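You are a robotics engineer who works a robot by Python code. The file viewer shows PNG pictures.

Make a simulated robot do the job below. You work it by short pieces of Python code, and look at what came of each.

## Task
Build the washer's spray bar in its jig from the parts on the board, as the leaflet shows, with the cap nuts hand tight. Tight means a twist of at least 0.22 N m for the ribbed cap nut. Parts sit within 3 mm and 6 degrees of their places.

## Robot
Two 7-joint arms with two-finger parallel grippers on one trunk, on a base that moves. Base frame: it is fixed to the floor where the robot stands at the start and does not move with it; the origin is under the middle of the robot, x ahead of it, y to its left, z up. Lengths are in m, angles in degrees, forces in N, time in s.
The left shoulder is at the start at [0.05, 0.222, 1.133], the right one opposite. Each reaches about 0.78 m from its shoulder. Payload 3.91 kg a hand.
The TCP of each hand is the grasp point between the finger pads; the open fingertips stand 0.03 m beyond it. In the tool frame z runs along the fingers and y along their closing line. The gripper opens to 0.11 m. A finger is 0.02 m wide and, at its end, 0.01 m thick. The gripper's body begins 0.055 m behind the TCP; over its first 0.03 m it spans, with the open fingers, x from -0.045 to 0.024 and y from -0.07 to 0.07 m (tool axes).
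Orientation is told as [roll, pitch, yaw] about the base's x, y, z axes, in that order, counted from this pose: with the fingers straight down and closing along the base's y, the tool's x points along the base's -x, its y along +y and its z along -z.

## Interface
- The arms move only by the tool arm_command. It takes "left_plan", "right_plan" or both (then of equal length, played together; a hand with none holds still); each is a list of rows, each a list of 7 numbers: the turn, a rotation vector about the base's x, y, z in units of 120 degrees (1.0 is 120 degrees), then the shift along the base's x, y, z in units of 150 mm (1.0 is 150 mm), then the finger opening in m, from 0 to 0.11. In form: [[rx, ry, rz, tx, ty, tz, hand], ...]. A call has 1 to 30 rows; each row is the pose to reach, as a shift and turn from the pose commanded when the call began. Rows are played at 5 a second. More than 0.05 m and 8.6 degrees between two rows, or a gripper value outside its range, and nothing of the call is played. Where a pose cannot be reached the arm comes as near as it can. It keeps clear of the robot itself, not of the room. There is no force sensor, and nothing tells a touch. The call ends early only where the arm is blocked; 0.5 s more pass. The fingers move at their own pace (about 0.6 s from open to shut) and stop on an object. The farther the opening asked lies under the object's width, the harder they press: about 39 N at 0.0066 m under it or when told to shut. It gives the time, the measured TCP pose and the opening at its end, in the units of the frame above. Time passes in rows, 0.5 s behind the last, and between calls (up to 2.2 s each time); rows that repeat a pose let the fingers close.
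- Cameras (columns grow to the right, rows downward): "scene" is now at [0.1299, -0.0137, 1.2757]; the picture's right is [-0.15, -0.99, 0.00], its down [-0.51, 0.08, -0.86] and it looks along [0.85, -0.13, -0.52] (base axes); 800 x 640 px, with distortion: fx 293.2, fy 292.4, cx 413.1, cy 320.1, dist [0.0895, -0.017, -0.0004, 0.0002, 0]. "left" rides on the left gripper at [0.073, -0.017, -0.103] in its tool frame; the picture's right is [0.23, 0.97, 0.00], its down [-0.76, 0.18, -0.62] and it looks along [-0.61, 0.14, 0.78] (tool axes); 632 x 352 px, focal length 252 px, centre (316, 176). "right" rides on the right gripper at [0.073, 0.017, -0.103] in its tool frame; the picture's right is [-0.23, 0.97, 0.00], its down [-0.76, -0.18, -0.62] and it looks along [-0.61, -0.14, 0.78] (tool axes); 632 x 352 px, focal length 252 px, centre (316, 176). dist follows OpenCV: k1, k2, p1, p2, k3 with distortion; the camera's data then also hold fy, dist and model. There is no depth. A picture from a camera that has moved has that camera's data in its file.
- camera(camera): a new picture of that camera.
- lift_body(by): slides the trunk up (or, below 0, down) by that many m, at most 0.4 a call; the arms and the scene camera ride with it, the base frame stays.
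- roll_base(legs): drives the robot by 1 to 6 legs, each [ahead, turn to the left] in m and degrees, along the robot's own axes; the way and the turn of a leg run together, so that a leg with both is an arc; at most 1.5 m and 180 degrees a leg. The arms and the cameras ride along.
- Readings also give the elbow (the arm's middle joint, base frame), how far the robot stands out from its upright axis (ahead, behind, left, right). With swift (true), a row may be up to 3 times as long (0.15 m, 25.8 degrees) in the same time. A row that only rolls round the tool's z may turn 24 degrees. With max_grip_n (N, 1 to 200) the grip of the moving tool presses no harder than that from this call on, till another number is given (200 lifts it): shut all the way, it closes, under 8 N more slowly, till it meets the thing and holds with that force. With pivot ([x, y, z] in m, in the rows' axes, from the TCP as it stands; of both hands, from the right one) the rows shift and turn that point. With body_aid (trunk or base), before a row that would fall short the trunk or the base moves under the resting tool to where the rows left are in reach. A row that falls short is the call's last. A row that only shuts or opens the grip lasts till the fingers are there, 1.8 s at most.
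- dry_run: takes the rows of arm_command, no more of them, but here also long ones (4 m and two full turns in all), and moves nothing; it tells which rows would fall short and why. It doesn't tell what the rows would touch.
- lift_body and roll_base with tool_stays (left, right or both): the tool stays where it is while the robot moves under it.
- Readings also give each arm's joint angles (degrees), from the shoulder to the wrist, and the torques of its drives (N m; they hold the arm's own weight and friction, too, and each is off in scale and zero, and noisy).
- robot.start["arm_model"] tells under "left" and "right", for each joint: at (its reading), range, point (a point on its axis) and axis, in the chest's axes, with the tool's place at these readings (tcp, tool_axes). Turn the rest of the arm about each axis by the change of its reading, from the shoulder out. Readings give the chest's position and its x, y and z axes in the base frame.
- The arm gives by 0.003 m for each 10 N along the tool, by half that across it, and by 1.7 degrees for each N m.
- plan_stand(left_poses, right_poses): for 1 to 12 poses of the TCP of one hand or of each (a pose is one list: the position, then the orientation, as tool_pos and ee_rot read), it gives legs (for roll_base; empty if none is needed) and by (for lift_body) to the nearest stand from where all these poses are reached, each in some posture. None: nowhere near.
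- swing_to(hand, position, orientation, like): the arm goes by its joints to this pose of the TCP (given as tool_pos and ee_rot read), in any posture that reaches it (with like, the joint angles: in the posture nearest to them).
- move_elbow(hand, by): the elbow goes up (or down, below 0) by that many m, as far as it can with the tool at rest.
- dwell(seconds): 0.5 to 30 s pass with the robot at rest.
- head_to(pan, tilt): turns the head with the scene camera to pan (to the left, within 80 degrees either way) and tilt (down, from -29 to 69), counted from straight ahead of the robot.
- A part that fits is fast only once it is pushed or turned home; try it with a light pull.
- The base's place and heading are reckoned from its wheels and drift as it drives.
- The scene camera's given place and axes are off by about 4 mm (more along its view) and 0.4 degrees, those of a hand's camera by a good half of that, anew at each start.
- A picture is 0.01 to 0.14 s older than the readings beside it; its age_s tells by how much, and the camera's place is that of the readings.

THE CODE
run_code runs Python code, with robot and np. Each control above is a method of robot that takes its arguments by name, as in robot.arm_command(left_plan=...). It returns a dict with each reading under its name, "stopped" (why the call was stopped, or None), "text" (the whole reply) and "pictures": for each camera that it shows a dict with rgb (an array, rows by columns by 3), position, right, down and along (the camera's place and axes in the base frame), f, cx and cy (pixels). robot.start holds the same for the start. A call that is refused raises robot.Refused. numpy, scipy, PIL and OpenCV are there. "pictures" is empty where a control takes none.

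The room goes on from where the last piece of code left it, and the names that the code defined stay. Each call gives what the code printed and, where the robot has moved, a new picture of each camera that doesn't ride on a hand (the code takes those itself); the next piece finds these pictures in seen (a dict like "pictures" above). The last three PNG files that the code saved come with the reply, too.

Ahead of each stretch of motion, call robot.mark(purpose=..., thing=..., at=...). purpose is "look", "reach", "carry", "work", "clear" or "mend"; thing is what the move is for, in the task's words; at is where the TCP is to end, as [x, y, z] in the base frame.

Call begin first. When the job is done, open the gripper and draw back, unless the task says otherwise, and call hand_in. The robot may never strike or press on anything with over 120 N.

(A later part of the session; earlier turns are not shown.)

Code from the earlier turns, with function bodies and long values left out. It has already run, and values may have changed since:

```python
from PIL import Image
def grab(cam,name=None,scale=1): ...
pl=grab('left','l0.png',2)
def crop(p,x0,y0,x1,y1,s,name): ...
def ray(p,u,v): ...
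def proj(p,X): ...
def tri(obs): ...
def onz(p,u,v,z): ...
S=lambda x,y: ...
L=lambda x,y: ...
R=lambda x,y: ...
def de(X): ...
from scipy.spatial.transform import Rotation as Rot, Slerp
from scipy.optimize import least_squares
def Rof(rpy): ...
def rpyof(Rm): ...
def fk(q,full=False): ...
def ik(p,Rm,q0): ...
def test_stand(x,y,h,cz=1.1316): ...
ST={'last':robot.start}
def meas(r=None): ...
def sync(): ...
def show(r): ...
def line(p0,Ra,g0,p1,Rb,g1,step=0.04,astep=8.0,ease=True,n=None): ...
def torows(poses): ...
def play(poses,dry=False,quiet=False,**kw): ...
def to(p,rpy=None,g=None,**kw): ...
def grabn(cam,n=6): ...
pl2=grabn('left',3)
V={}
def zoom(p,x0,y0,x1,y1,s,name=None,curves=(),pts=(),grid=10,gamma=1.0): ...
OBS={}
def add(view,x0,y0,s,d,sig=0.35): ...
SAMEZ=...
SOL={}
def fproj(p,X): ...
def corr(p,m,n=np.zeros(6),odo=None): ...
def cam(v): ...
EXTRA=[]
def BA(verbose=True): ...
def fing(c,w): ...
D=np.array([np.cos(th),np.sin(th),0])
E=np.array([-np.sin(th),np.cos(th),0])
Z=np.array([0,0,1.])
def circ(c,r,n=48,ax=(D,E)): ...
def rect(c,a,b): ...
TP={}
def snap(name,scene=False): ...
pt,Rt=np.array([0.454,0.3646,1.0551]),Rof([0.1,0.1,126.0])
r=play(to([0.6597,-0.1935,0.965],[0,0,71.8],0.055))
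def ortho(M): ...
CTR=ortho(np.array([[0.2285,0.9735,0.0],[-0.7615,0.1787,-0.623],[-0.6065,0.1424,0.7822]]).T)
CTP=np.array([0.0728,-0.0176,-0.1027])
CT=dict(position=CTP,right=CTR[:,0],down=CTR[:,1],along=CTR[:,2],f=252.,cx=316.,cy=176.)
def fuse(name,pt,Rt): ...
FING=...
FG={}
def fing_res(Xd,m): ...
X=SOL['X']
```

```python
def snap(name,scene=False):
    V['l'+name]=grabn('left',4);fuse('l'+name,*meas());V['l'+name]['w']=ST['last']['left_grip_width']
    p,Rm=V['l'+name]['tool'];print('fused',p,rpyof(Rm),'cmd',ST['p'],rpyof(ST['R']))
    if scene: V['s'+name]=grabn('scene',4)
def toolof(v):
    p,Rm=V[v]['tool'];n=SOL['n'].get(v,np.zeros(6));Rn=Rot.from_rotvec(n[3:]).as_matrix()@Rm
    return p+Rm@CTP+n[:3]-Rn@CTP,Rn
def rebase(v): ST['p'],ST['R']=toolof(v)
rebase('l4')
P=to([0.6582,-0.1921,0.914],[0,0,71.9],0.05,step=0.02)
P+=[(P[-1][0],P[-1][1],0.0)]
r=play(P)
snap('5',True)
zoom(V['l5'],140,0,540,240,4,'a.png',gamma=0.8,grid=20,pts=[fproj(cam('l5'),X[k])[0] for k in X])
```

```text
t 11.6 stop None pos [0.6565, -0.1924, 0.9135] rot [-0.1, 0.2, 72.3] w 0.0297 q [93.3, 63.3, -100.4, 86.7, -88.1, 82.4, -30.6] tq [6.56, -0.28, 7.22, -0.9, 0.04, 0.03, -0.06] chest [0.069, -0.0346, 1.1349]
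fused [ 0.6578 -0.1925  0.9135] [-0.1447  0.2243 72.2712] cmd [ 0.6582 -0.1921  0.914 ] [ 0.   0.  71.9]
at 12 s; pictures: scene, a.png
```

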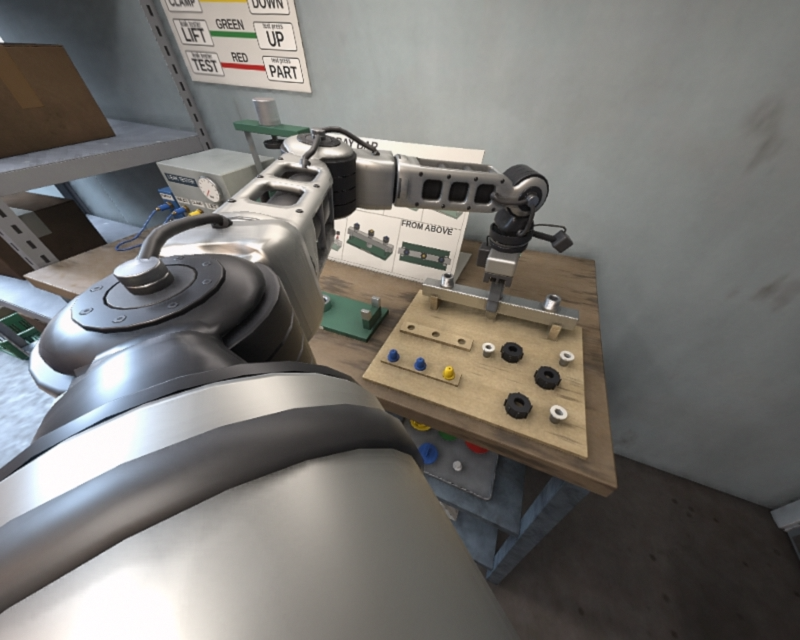

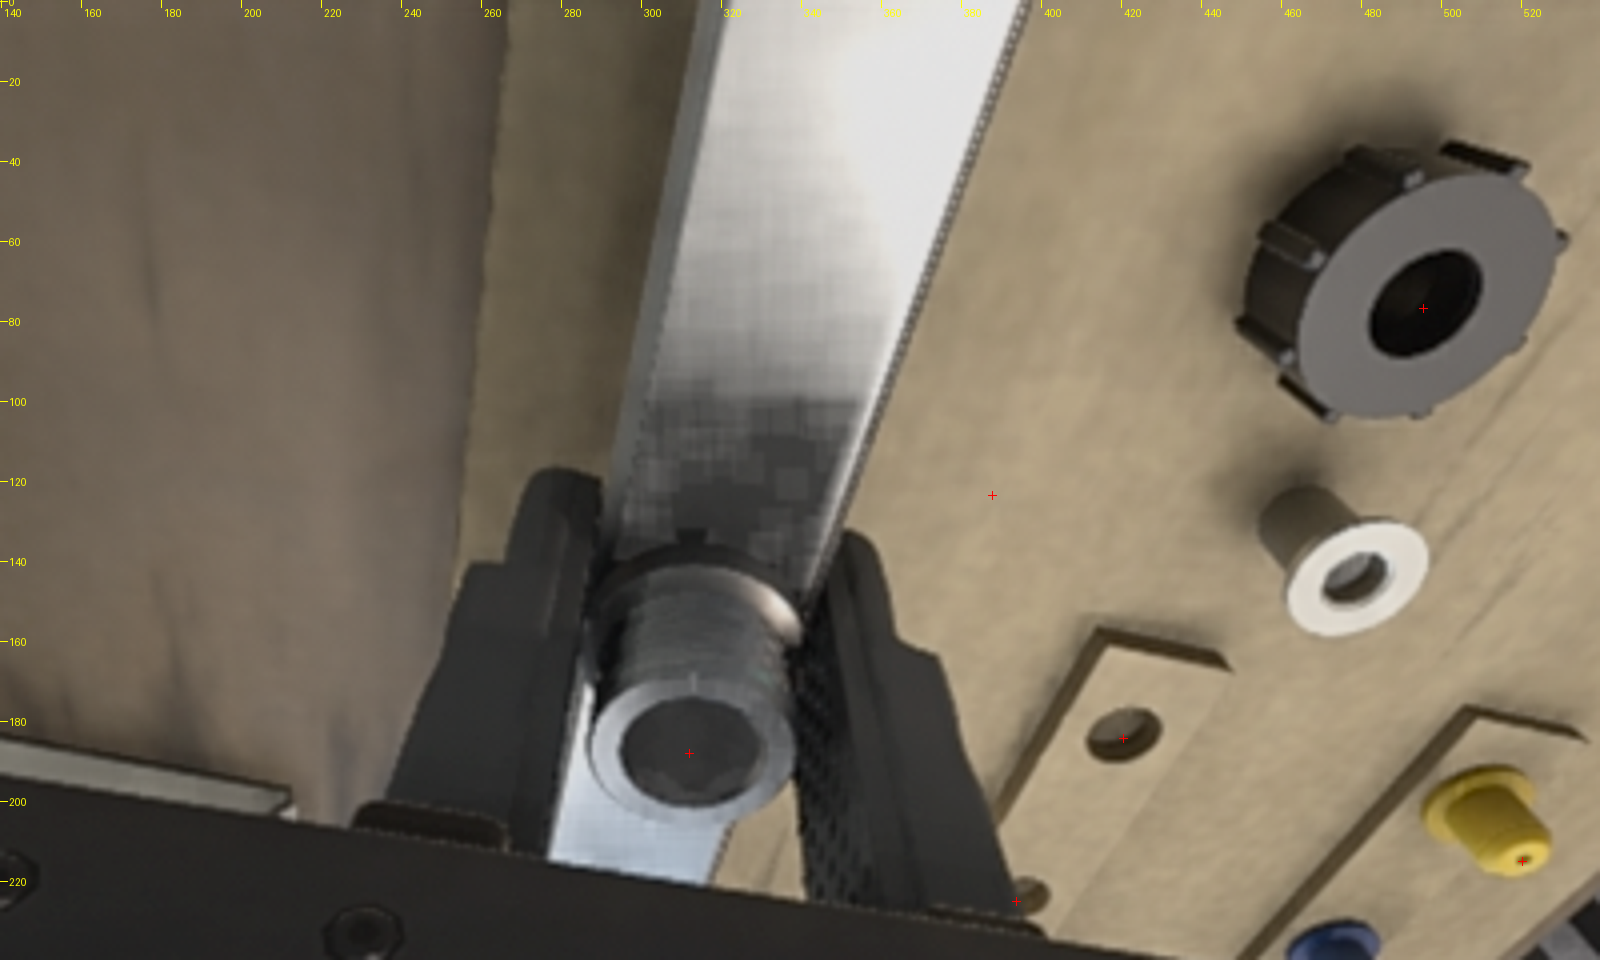

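```python
ims=[zoom(V[k],370,270,600,440,3.3,grid=20) for k in('s3','s4','s5')]
d=np.abs(V['s5']['rgb'].astype(int)-V['s3']['rgb']).max(2);dd=dict(rgb=np.clip(d*3,0,255).astype(np.uint8)[...,None].repeat(3,2))
ims.append(zoom(dd,370,270,600,440,3.3,grid=20))
W,H=ims[0].size;im=Image.new('RGB',(2*W,2*H))
for i,a in enumerate(ims): im.paste(a,(i%2*W,i//2*H))
im.save('a.png')
u,v=140+1355.5/4-.5,578.5/4-.5
print(onz(cam('l5'),u,v,0.8705))
```

```text
[ 0.549  -0.1728  0.8705]
at 12 s; pictures: a.png
```

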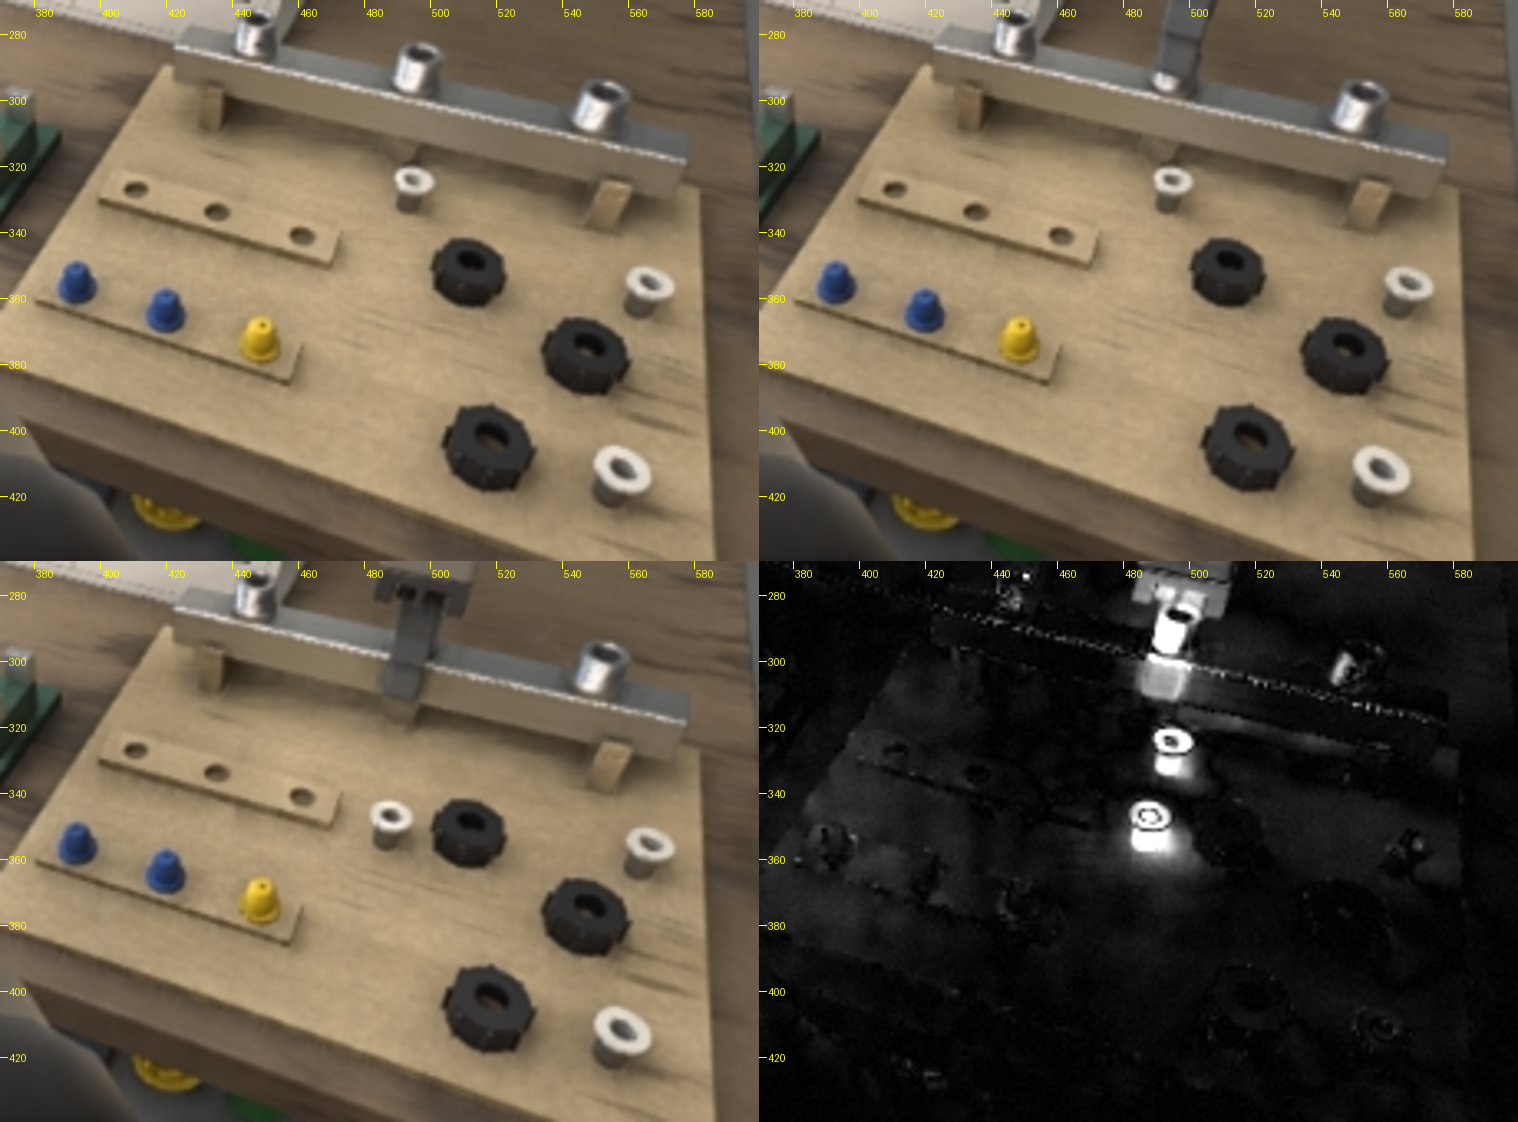

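```python
def path(wps,step=0.04,astep=7.5,rad=0.03,first=0.5,last=0.4,nrot=None):
    """wps: list of (pos, rpy|None, grip|None); rounded corners, eased ends"""
    Pp=[ST['p']];Rr=[ST['R']];G=[ST['g']]
    for w in wps:
        Pp.append(np.array(w[0],float));Rr.append(Rr[-1] if w[1] is None else (Rof(w[1]) if np.ndim(w[1])==1 else w[1]));G.append(G[-1] if w[2] is None else w[2])
    n=len(Pp)-1;Ls=[np.linalg.norm(Pp[i+1]-Pp[i]) for i in range(n)]
    rv=[Rot.from_matrix(Rr[i+1]@Rr[i].T).as_rotvec() for i in range(n)]
    ts=np.linspace(0,n,400*n+1);pos=[];rot=[];gs=[]
    def lin(t):
        i=min(int(t),n-1);return Pp[i]+(Pp[i+1]-Pp[i])*(t-i)
    for t in ts:
        i=min(int(t),n-1);k=t-i;p=lin(t);j=int(round(t))
        if 0<j<n:
            rr=min(rad,Ls[j-1]*.5,Ls[j]*.5)
            if rr>1e-5:
                a=j-rr/Ls[j-1];b=j+rr/Ls[j]
                if a<=t<=b:
                    s=0.5*(t-a)/(j-a) if t<=j else .5+.5*(t-j)/(b-j)
                    p=(1-s)**2*lin(a)+2*s*(1-s)*Pp[j]+s*s*lin(b)
        pos.append(p)
    pos=np.array(pos);seg=np.minimum(ts[:-1].astype(int),n-1)
    dc=np.maximum(np.linalg.norm(np.diff(pos,axis=0),axis=1)/step,np.array([np.degrees(np.linalg.norm(rv[i]))/400/astep for i in seg]))+1e-9
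    c=np.r_[0,np.cumsum(dc)];N=max(1,int(np.ceil(c[-1]+(1-first)+(1-last)-1e-6)))
    w=np.ones(N)
    if N>=2: w[0]=first;w[-1]=last
    tt=np.interp(np.cumsum(w)/w.sum()*c[-1],c,ts);out=[]
    for t in tt:
        i=min(int(t),n-1);k=t-i
        out.append((np.array([np.interp(t,ts,pos[:,a]) for a in range(3)]),Rot.from_rotvec(rv[i]*k).as_matrix()@Rr[i],G[i]+(G[i+1]-G[i])*k))
    return out
for k in [k for k in OBS if k[1]=='str3']: OBS[(k[0],'str3old')]=OBS.pop(k)
SOL['X']['str3old']=SOL['X'].pop('str3');SAMEZ[0].append('str3old')
add('l5',140,0,4,dict(str3=(1355,578),nut3=(1426,304),h1=(1124,735),yel=(1524,860)),0.4)
J0=np.array([0.657,0.168,0.985])
robot.mark(purpose="carry",thing="spray bar",at=[0.657,0.168,0.914])
P=path([(ST['p']+[0,0,0.072],None,None),(J0+0.072*D-0.005*E,None,None)],step=0.035,first=0.3)
print(len(P));r=play(P)
snap('6',True)
zoom(V['l6'],200,0,600,250,4,'a.png',gamma=0.8,grid=20,pts=[fproj(cam('l6'),X[k])[0] for k in X])
zoom(V['s6'],240,230,480,370,6,'b.png',pts=[fproj(cam('s6'),X[k])[0] for k in X])
```

```text
13
t 14.7 stop None pos [0.7251, 0.1417, 0.9839] rot [-0.2, 0.4, 72.1] w 0.0298 q [102.8, 106.5, -89.7, 85.6, -94.5, 102.1, -75.3] tq [1.32, -4.09, 9.54, 0.8, -0.06, 0.04, 0.1] chest [0.0694, -0.0349, 1.1303]
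fused [0.7248 0.141  0.9837] [-0.1639  0.3269 72.0572] cmd [0.7238 0.1408 0.985 ] [ 0.   0.  71.9]
at 15 s; pictures: scene, a.png, b.png
```

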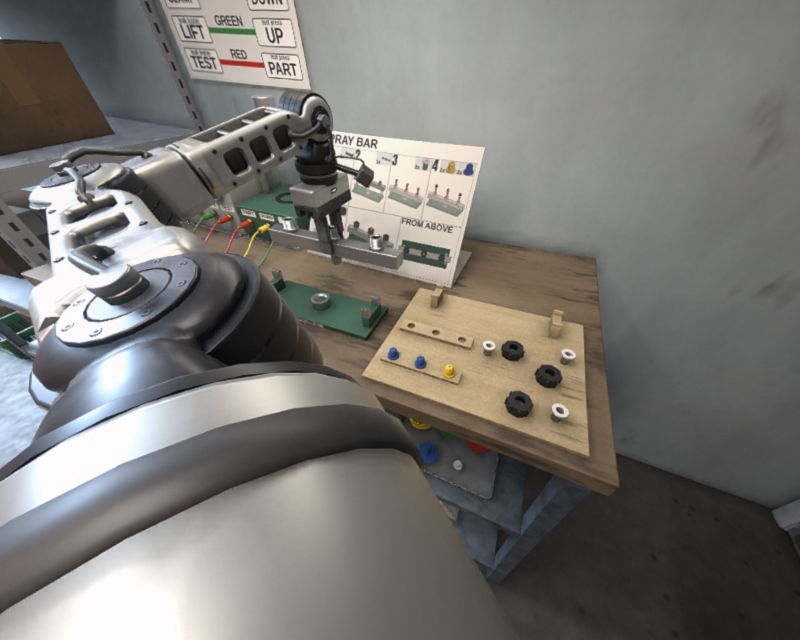

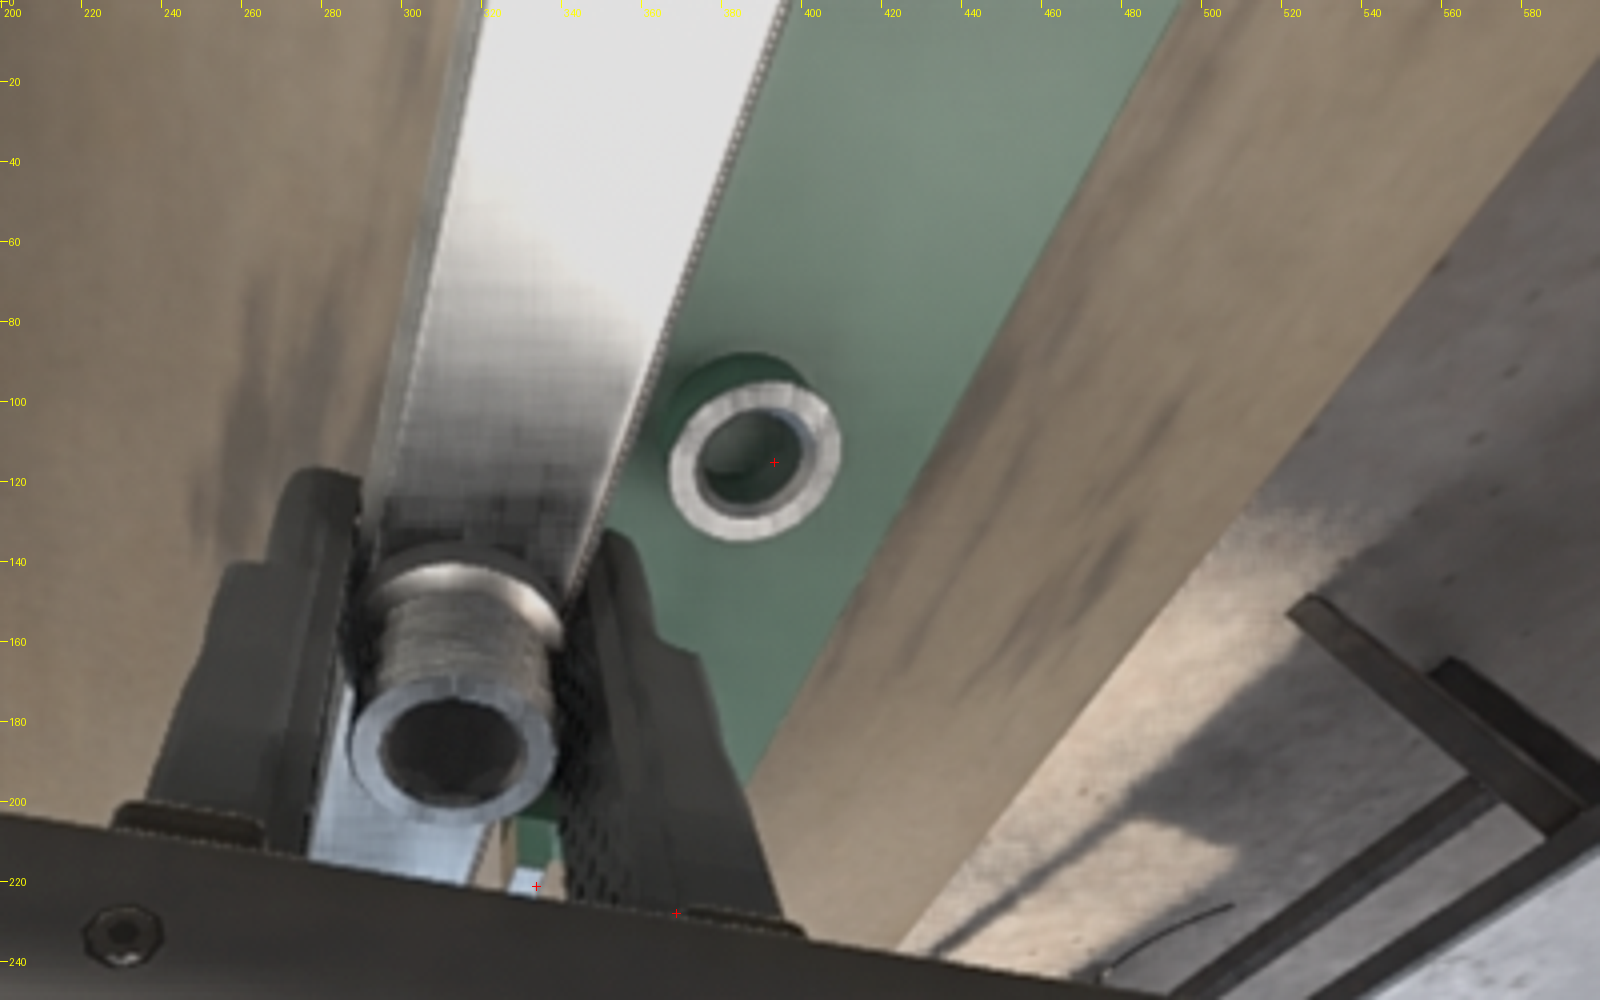

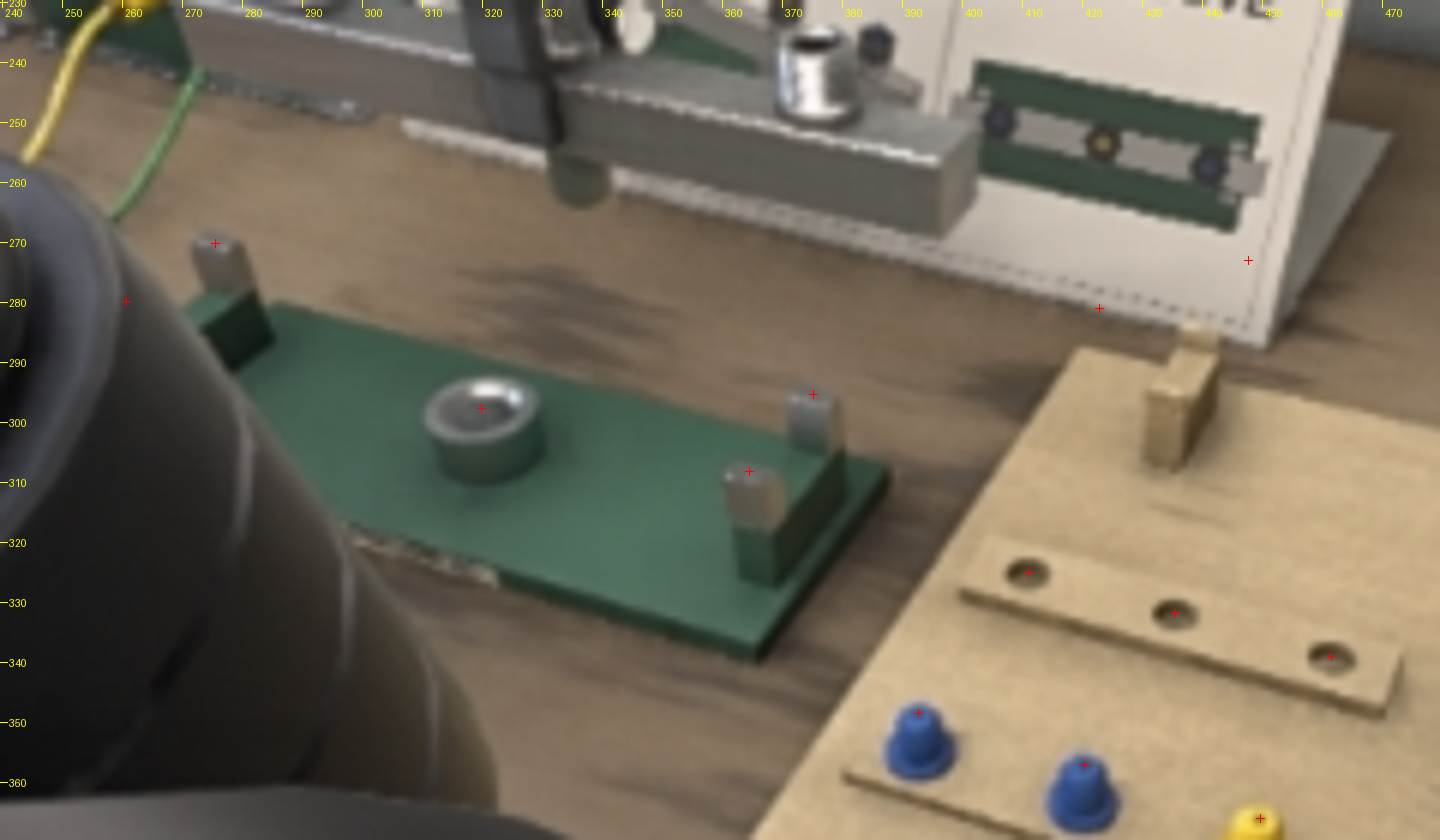

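```python
from scipy.ndimage import map_coordinates,gaussian_filter1d
def samp(img,uv): return map_coordinates(img,[uv[...,1],uv[...,0]],order=3,mode='nearest')
def chan(p,ch):
    a=p['rgb'].astype(float)
    return a.mean(2) if ch is None else a@np.array(ch,float)
def fitcirc(c,cen,r,pol,win=0.002,ch=None,arc=(0,360),fixr=False,it=3,ax=None,vb=True):
    """circle in plane z=cen[2] (of c's frame); pol=+1: brighter outside"""
    img=chan(c,ch);cen=np.array(cen,float);a=np.radians(np.linspace(*arc,72,endpoint=False));U=np.stack([np.cos(a),np.sin(a),0*a],1)
    for k in range(it):
        t=np.linspace(-win,win,41);Pn=cen+U[:,None,:]*(r+t)[None,:,None]
        uv=fproj(c,Pn.reshape(-1,3)).reshape(len(a),len(t),2);I=samp(img,uv)
        g=gaussian_filter1d(I,1.5,axis=1,order=1,mode='nearest')*pol;j=g[:,2:-2].argmax(1)+2;ii=np.arange(len(a));w=g[ii,j]
        den=g[ii,j-1]-2*w+g[ii,j+1];off=np.clip(np.where(abs(den)>1e-9,.5*(g[ii,j-1]-g[ii,j+1])/np.where(abs(den)>1e-9,den,1),0),-1,1)
        Q=cen+U*(r+t[j]+off*(t[1]-t[0]))[:,None];ok=(w>0.3*np.percentile(w,75))&(j>2)&(j<38)
        s=least_squares(lambda x:(np.linalg.norm(Q[ok,:2]-x[:2],axis=1)-(r if fixr else x[2]))*1000,[cen[0],cen[1],r],loss='cauchy',f_scale=0.15,x_scale=1e-3)
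        cen[:2]=s.x[:2];r=r if fixr else s.x[2]
        if k==0: win=max(win*0.7,0.001)
    if vb: print('circ',cen,'r %.2f'%(r*1000),'n',ok.sum(),'mad %.2f'%np.median(abs(s.fun)),'uv',fproj(c,cen)[0])
    return cen,r
def fitline(c,A,B,z,pol,ch=None,win=4):
    img=chan(c,ch);A=np.array(A,float);B=np.array(B,float);d=(B-A)/np.linalg.norm(B-A);n=np.array([-d[1],d[0]])
    s=np.linspace(0,1,60);t=np.linspace(-win,win,41);uv=A+(B-A)*s[:,None,None]+n*t[None,:,None]
    g=gaussian_filter1d(samp(img,uv),2,axis=1,order=1,mode='nearest');g=abs(g) if pol==0 else g*pol;j=g.argmax(1)
    k=least_squares(lambda x:x[0]+x[1]*s-t[j],[0,0],loss='cauchy',f_scale=.3).x
    a,b=[onz(c,*(A+(B-A)*q+n*(k[0]+k[1]*q)),z) for q in(0,1)];return a,b,np.degrees(np.arctan2(*(b-a)[1::-1]))
c=cam('l6');g0=onz(c,200+755/4,461/4,0.875)
ro,_=fitcirc(c,g0,0.0185,-1);ri,_=fitcirc(c,g0,0.0125,1)
OBS[('l6','ring')]=(*fproj(c,ro)[0],0.25)
for k in list(OBS):
    if k[1]=='ring' and k[0]!='l6': OBS[k]=(*OBS[k][:2],0.6)
add('s6',240,230,6,dict(ring=(483,410),post_lf=(217,244),post_rn=(748,474),post_rf=(813,396),h3=(1028,573),h2=(1175,614),h1=(1331,658),blue2=(918,713),blue1=(1083,765),yel=(1259,819)),0.4)
print('jig edge',fitline(c,(493,3),(390,190),0.848,0,ch=[1,-1,0]))
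print('table edge',fitline(c,(595,22),(430,228),0.838,0,ch=[1,0,-1]))
ct=corr(CT,SOL['m']['l']);ct['rgb']=V['l6']['rgb']
zp=0.9135-0.9279
pin,_=fitcirc(ct,[0,0,zp],0.008,1);pout,_=fitcirc(ct,[0,0,zp],0.0115,-1,win=.001)
print('bar edges',fitline(ct,(320,3),(298,118),zp+0.024,0),fitline(ct,(393,3),(352,118),zp+0.024,0,win=3))
BA(verbose=['ring','post_lf','post_ln','post_rn','post_rf','str3','pm','h1']);X=SOL['X']
print(toolof('l6')[0],rpyof(toolof('l6')[1]))
print('post mean',np.mean([X[k] for k in X if k.startswith('post')],0))
```

```text
circ [0.6603 0.1674 0.875 ] r 18.87 n 72 mad 0.08 uv [388.1694 115.8233]
circ [0.6602 0.1674 0.875 ] r 13.47 n 71 mad 0.09 uv [388.2637 115.8167]
jig edge (array([0.5801, 0.0917, 0.848 ]), array([0.6417, 0.2807, 0.848 ]), np.float64(71.92362923019245))
table edge (array([0.4854, 0.1123, 0.838 ]), array([0.5702, 0.3717, 0.838 ]), np.float64(71.89910172880268))
circ [-0.0006  0.0001 -0.0144] r 8.52 n 72 mad 0.08 uv [312.7311 188.4357]
circ [-0.0004  0.0002 -0.0144] r 11.75 n 43 mad 0.08 uv [313.0488 188.1951]
bar edges (array([ 0.0674, -0.0127,  0.0096]), array([ 0.0208, -0.0127,  0.0096]), np.float64(179.93655212701034)) (array([0.0735, 0.0131, 0.0096]), array([0.0268, 0.013 , 0.0096]), np.float64(-179.84465213299848))
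cost 63.5267676987941 n 169
s [-0.9396  1.0187 -0.1375] [ 0.3318  0.1049 -0.1685] sd [1.6579 1.7566 1.3923]
l [ 1.5138 -1.3287 -0.3165] [ 0.1858  0.2153 -0.0324] sd [0.3601 0.526  1.4763]
r [1.408  0.2959 1.0041] [-0.1275  0.0683  0.1293] sd [1.3123 1.4747 1.7607]
odo [-0.9795 -0.4563] 1.1450817011673493
h1 [ 0.5742 -0.1273  0.8553] [0.5 0.8 1.4] {'s0': [0.2, -0.0], 's3': [-0.1, 0.0], 'l3': [0.0, 0.0], 'l4': [-0.0, -0.1], 'l5': [0.0, 0.1], 's6': [0.0, -0.1]}
pm [ 0.6582 -0.1923  0.9278] [0.4 0.8 1.4] {'s0': [-0.1, 0.2], 's3': [0.2, 0.1], 'l3': [-0.1, 0.3], 'l4': [0.1, -0.1]}
post_lf [0.7166 0.2774 0.8979] [2.2 1.6 1.6] {'s0': [0.0, 0.0], 's6': [-0.1, -0.0]}
post_ln [0.6774 0.2921 0.8979] [2.3 1.7 1.6] {'s0': [0.0, 0.0]}
post_rf [0.6428 0.0463 0.8979] [1.2 0.9 1.6] {'s0': [0.2, -0.3], 's3': [0.0, 0.3], 'l0': [-0.0, 0.2], 'r0': [0.3, -0.1], 's6': [0.1, 0.0]}
post_rn [0.601 0.06  0.898] [1.1 1.  1.6] {'s0': [-0.2, -0.2], 's3': [-0.1, 0.3], 'l0': [0.2, -0.1], 'r0': [-0.3, -0.0], 's6': [0.1, -0.2]}
ring [0.6593 0.1687 0.8721] [0.7 1.  1.8] {'s0': [0.0, 0.6], 'l0': [0.1, 0.3], 'r0': [-0.4, 0.7], 'l6': [0.0, -0.0], 's6': [-0.2, -0.0]}
str3 [ 0.549  -0.1723  0.8702] [0.7 0.9 1.5] {'l5': [0.0, 0.0]}
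[0.7247 0.141  0.9837] [-0.147   0.3393 72.0687]
post mean [0.6595 0.1689 0.8979]
at 15 s; pictures: none, as the robot has not moved
```

```python
rebase('l6')
JB=np.array([0.6591,0.1682,0])
P=path([(JB+[0,0,0.972],[0,0,71.9],None),(JB+[0,0,0.945],None,None)],step=0.025,rad=0.02)
r=play(P)
snap('7',True)
zoom(V['l7'],200,0,600,250,4,'a.png',gamma=0.8,grid=20,pts=[fproj(cam('l7'),X[k])[0] for k in X])
zoom(V['s7'],240,230,480,370,6,'b.png',pts=[fproj(cam('s7'),X[k])[0] for k in X])
```

```text
t 16.3 stop None pos [0.6583, 0.168, 0.9447] rot [0.1, -0.3, 72.0] w 0.0298 q [96.8, 120.9, -91.4, 103.0, -92.7, 95.2, -72.0] tq [-0.09, -1.12, 9.38, -0.09, 0.0, 0.17, 0.1] chest [0.069, -0.0352, 1.1267]
fused [0.658  0.1677 0.9444] [ 0.0412 -0.3262 71.9389] cmd [0.6591 0.1682 0.945 ] [ 0.   0.  71.9]
at 16 s; pictures: scene, a.png, b.png
```

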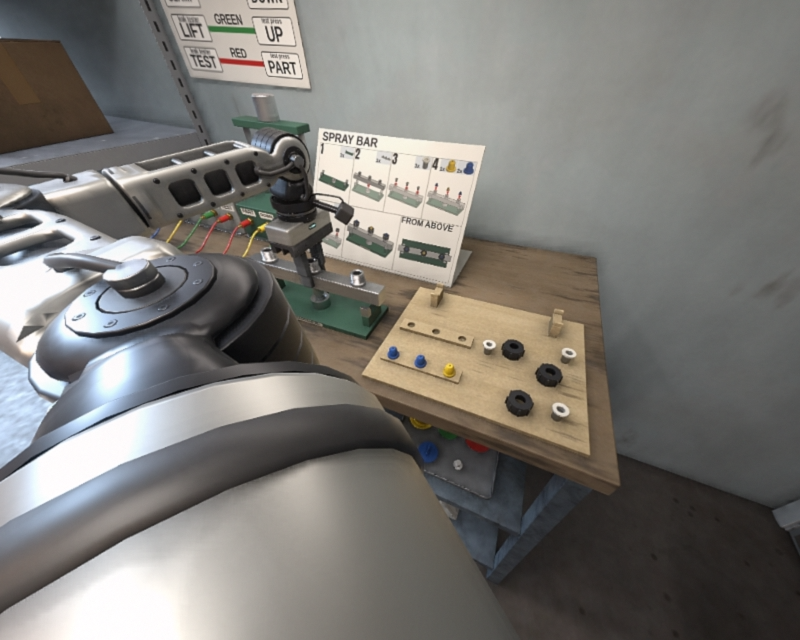

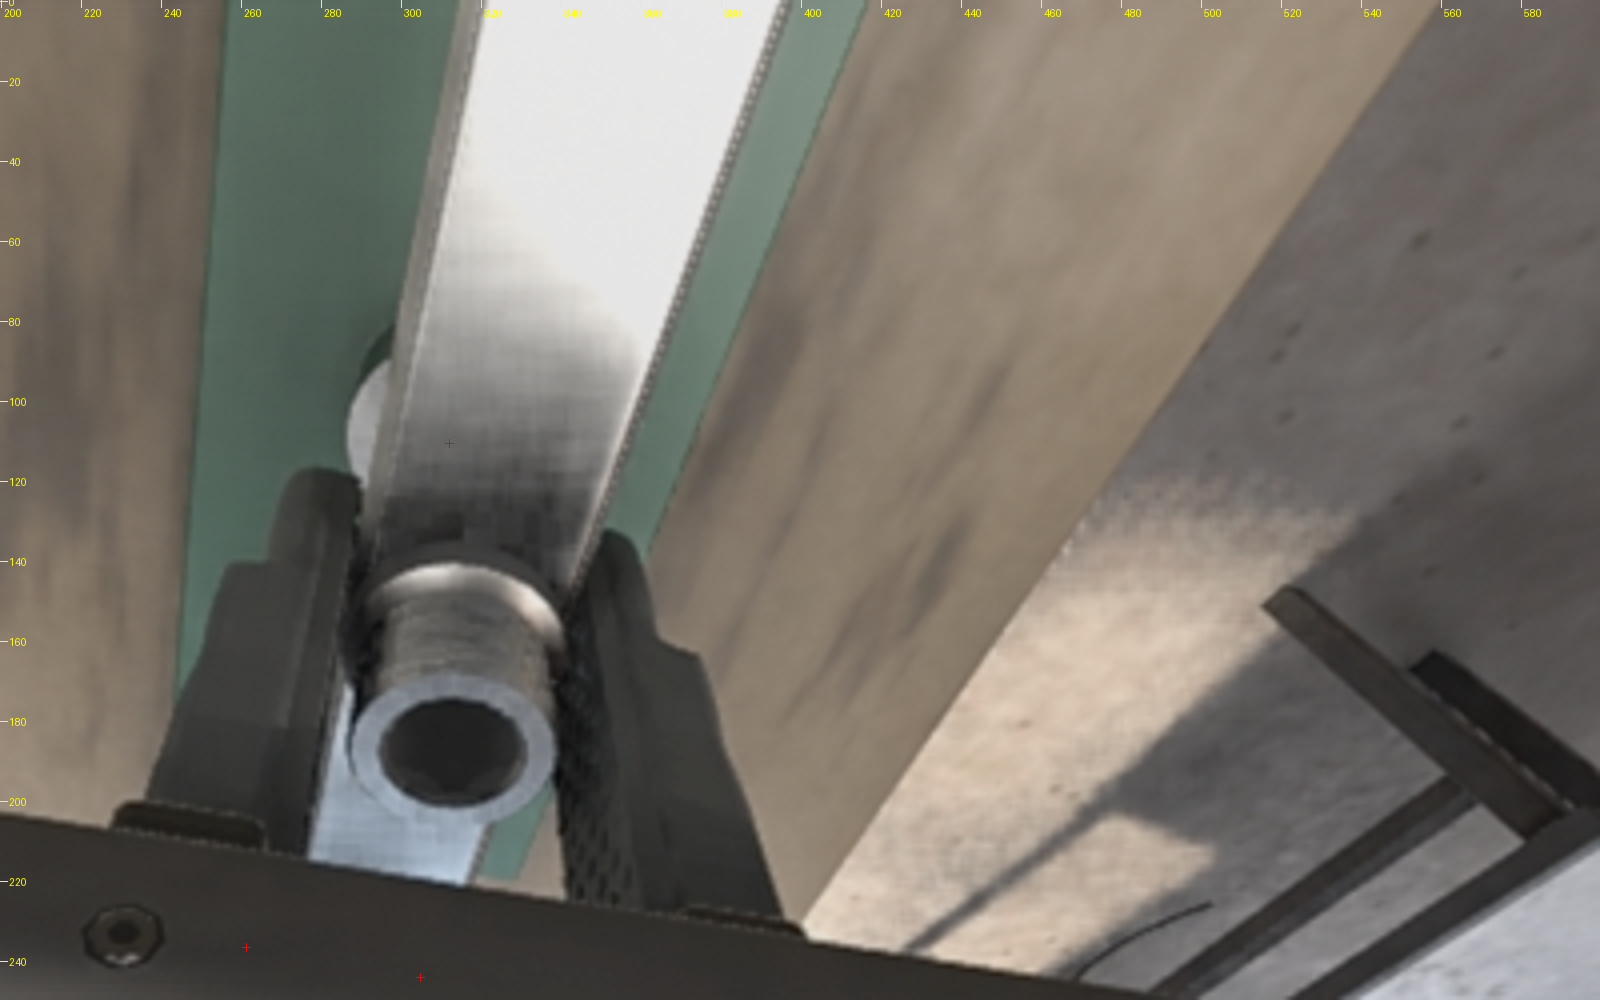

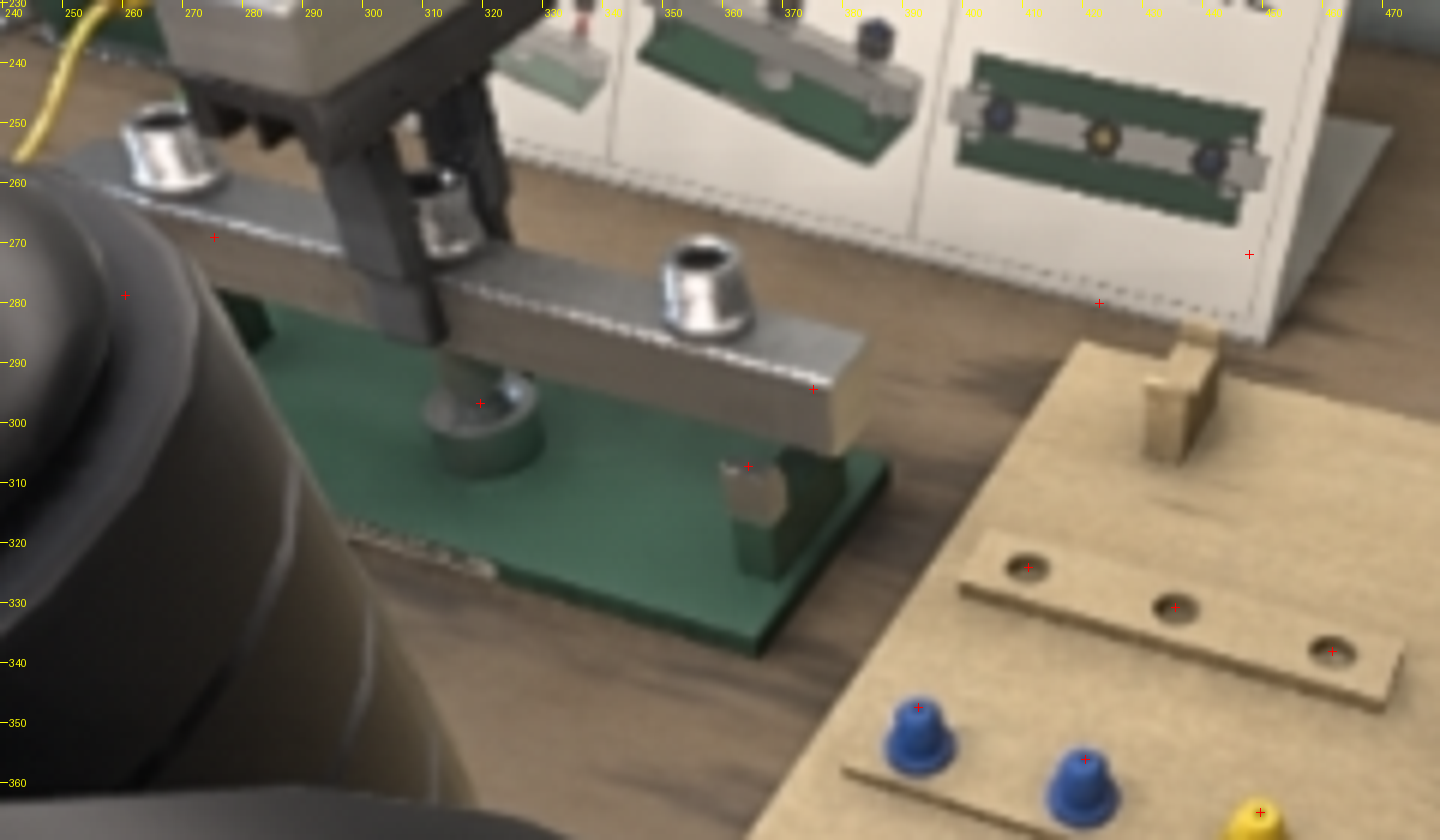

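```python
c=cam('l7')
e1=fitline(c,(256,3),(245,150),0.848,0,ch=[1,-1,0]);e2=fitline(c,(416,3),(363,133),0.848,0,ch=[1,-1,0])
d1=(e1[0]+e1[1])@D/2;d2=(e2[0]+e2[1])@D/2
pt,Rt=toolof('l7');sp=pt+Rt@[-0.0005,0.0001,0.06]
print(e1[2],e2[2],d1-d2,'mid',(d1+d2)/2,'ring',X['ring']@D,'spigot',sp@D,'E',X['ring']@E,sp@E)
fitcirc(c,X['ring'],0.0191,-1,arc=(-60,10),fixr=True)
```

```text
71.90068000642192 71.90312732273524 0.10126289096702912 mid 0.5730932289148061 ring 0.5736571695881828 spigot 0.5725733533943578 E 0.3661923728157631 0.3656976905932128
circ [0.6591 0.1688 0.8721] r 19.10 n 72 mad 0.04 uv [312.4869 110.5222]
at 16 s; pictures: none, as the robot has not moved
```

```python
p0=ST['p']+0.0008*D+0.0005*E;p1=p0.copy();p1[2]=0.9125
Rn=Rot.from_euler('y',0.2,degrees=True).as_matrix()@ST['R']
P=[(np.r_[p0[:2],z],Rn,0.0) for z in(0.94,0.932,0.924,0.917,0.9125)]
r=play(P)
snap('8',True)
zoom(V['l8'],200,0,600,250,4,'a.png',gamma=0.8,grid=20,pts=[fproj(cam('l8'),X[k])[0] for k in X])
zoom(V['s8'],240,230,480,370,6,'b.png',pts=[fproj(cam('s8'),X[k])[0] for k in X])
```

```text
t 17.5 stop None pos [0.6588, 0.1681, 0.9175] rot [-0.1, 0.0, 72.1] w 0.0298 q [96.0, 121.1, -96.3, 102.3, -93.2, 89.5, -72.4] tq [-1.17, -2.33, 6.21, -0.02, 0.06, -0.2, 0.06] chest [0.0669, -0.036, 1.1281]
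fused [0.6586 0.168  0.9177] [-0.1196  0.0066 72.0336] cmd [0.66   0.1684 0.9125] [ 0.1901  0.0621 71.9001]
at 18 s; pictures: scene, a.png, b.png
```

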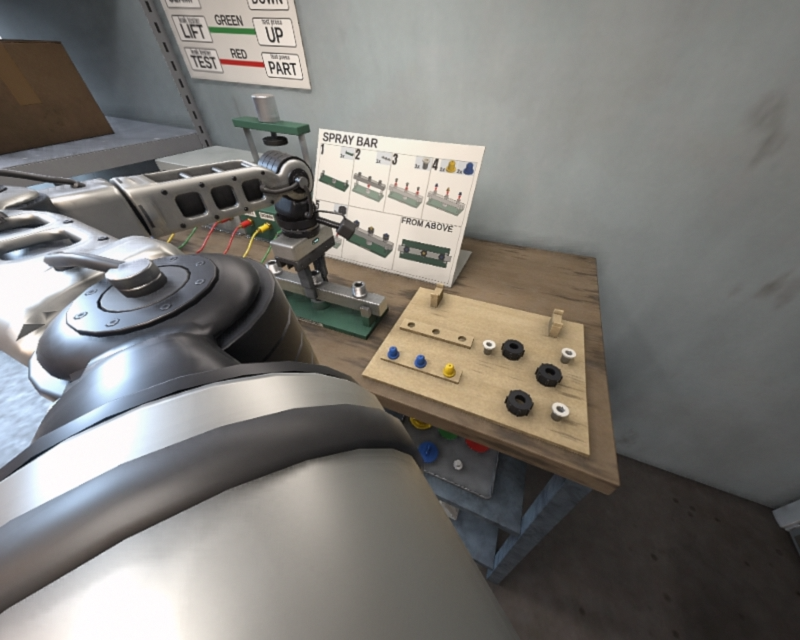

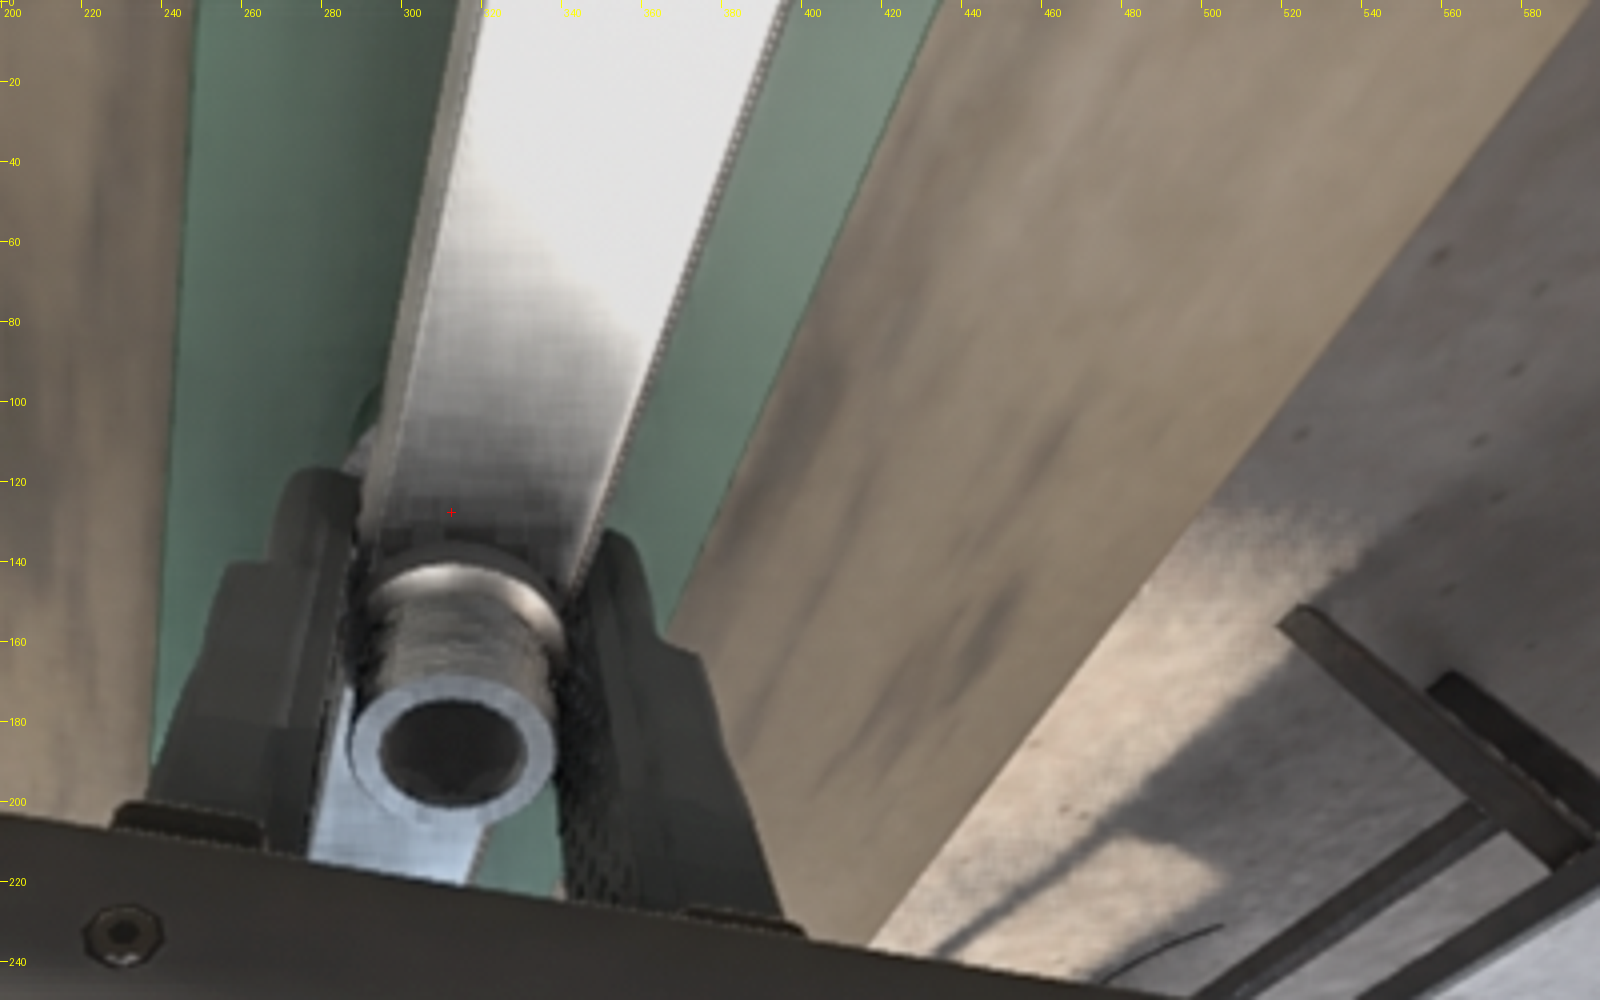

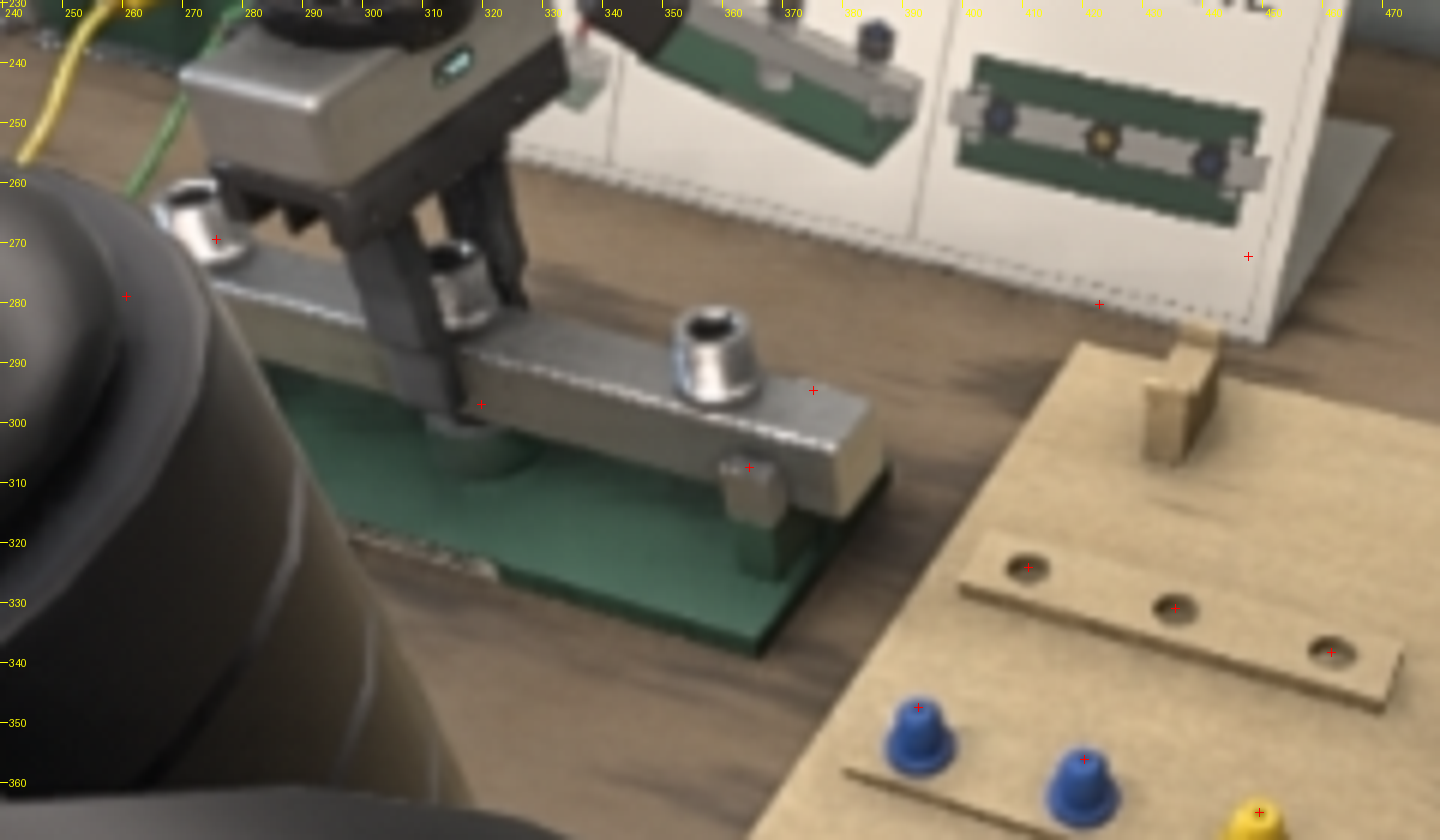

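```python
def onD(c,u,v,d):
    o,r_=ray(c,u,v);return o+r_*(d-o@D)/(r_@D)
def onE(c,u,v,e):
    o,r_=ray(c,u,v);return o+r_*(e-o@E)/(r_@E)
RG=X['ring'].copy();RG[2]=0
def jig(d,e,z): return RG+d*D+e*E+z*Z
def box(d0,d1,e0,e1,z0,z1):
    return np.array([jig(*q) for q in[(d0,e0,z0),(d0,e1,z0),(d1,e1,z0),(d1,e0,z0),(d0,e0,z0),(d0,e0,z1),(d0,e1,z1),(d1,e1,z1),(d1,e0,z1),(d0,e0,z1)]])
print({k:np.round([(X[k]-RG)@D,(X[k]-RG)@E,X[k][2]],4) for k in X if k.startswith('post')})
mod=[box(-.026,.026,-.128,-.116,.848,.875)]
ims=[zoom(V['s6'],350,285,395,345,11,curves=[fproj(cam('s6'),m) for m in mod],gamma=.7),
zoom(V['s8'],350,285,395,345,11,curves=[fproj(cam('s8'),m) for m in mod+[box(-.015,.015,-.15,-.1,.878,.908)]],gamma=.7),
zoom(V['s8'],350,285,395,345,11,gamma=.7)]
def mosaic(ims,name,cols=None):
    cols=cols or len(ims);W=max(i.width for i in ims);H=max(i.height for i in ims);im=Image.new('RGB',(W*cols,H*(-(-len(ims)//cols))))
    for i,a in enumerate(ims): im.paste(a,(i%cols*W,i//cols*H))
    im.save(name)
mosaic(ims,'a.png')
mosaic([zoom(V['r0'],495,120,560,180,11,curves=[fproj(cam('r0'),m) for m in mod],gamma=.7),zoom(V['r0'],495,120,560,180,11,gamma=.7)],'b.png')
mosaic([zoom(V['s0'],225,330,265,375,12,gamma=.7),zoom(V['s0'],335,345,375,395,12,gamma=.7),zoom(V['s0'],335,345,375,395,12,gamma=.7,curves=[fproj(cam('s0'),m) for m in mod])],'c.png')
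```

```text
{'post_lf': array([0.0205, 0.1212, 0.8979]), 'post_ln': array([-0.0214,  0.1229,  0.8979]), 'post_rf': array([ 0.0225, -0.1214,  0.8979]), 'post_rn': array([-0.0215, -0.1215,  0.898 ])}
at 18 s; pictures: a.png, b.png, c.png
```

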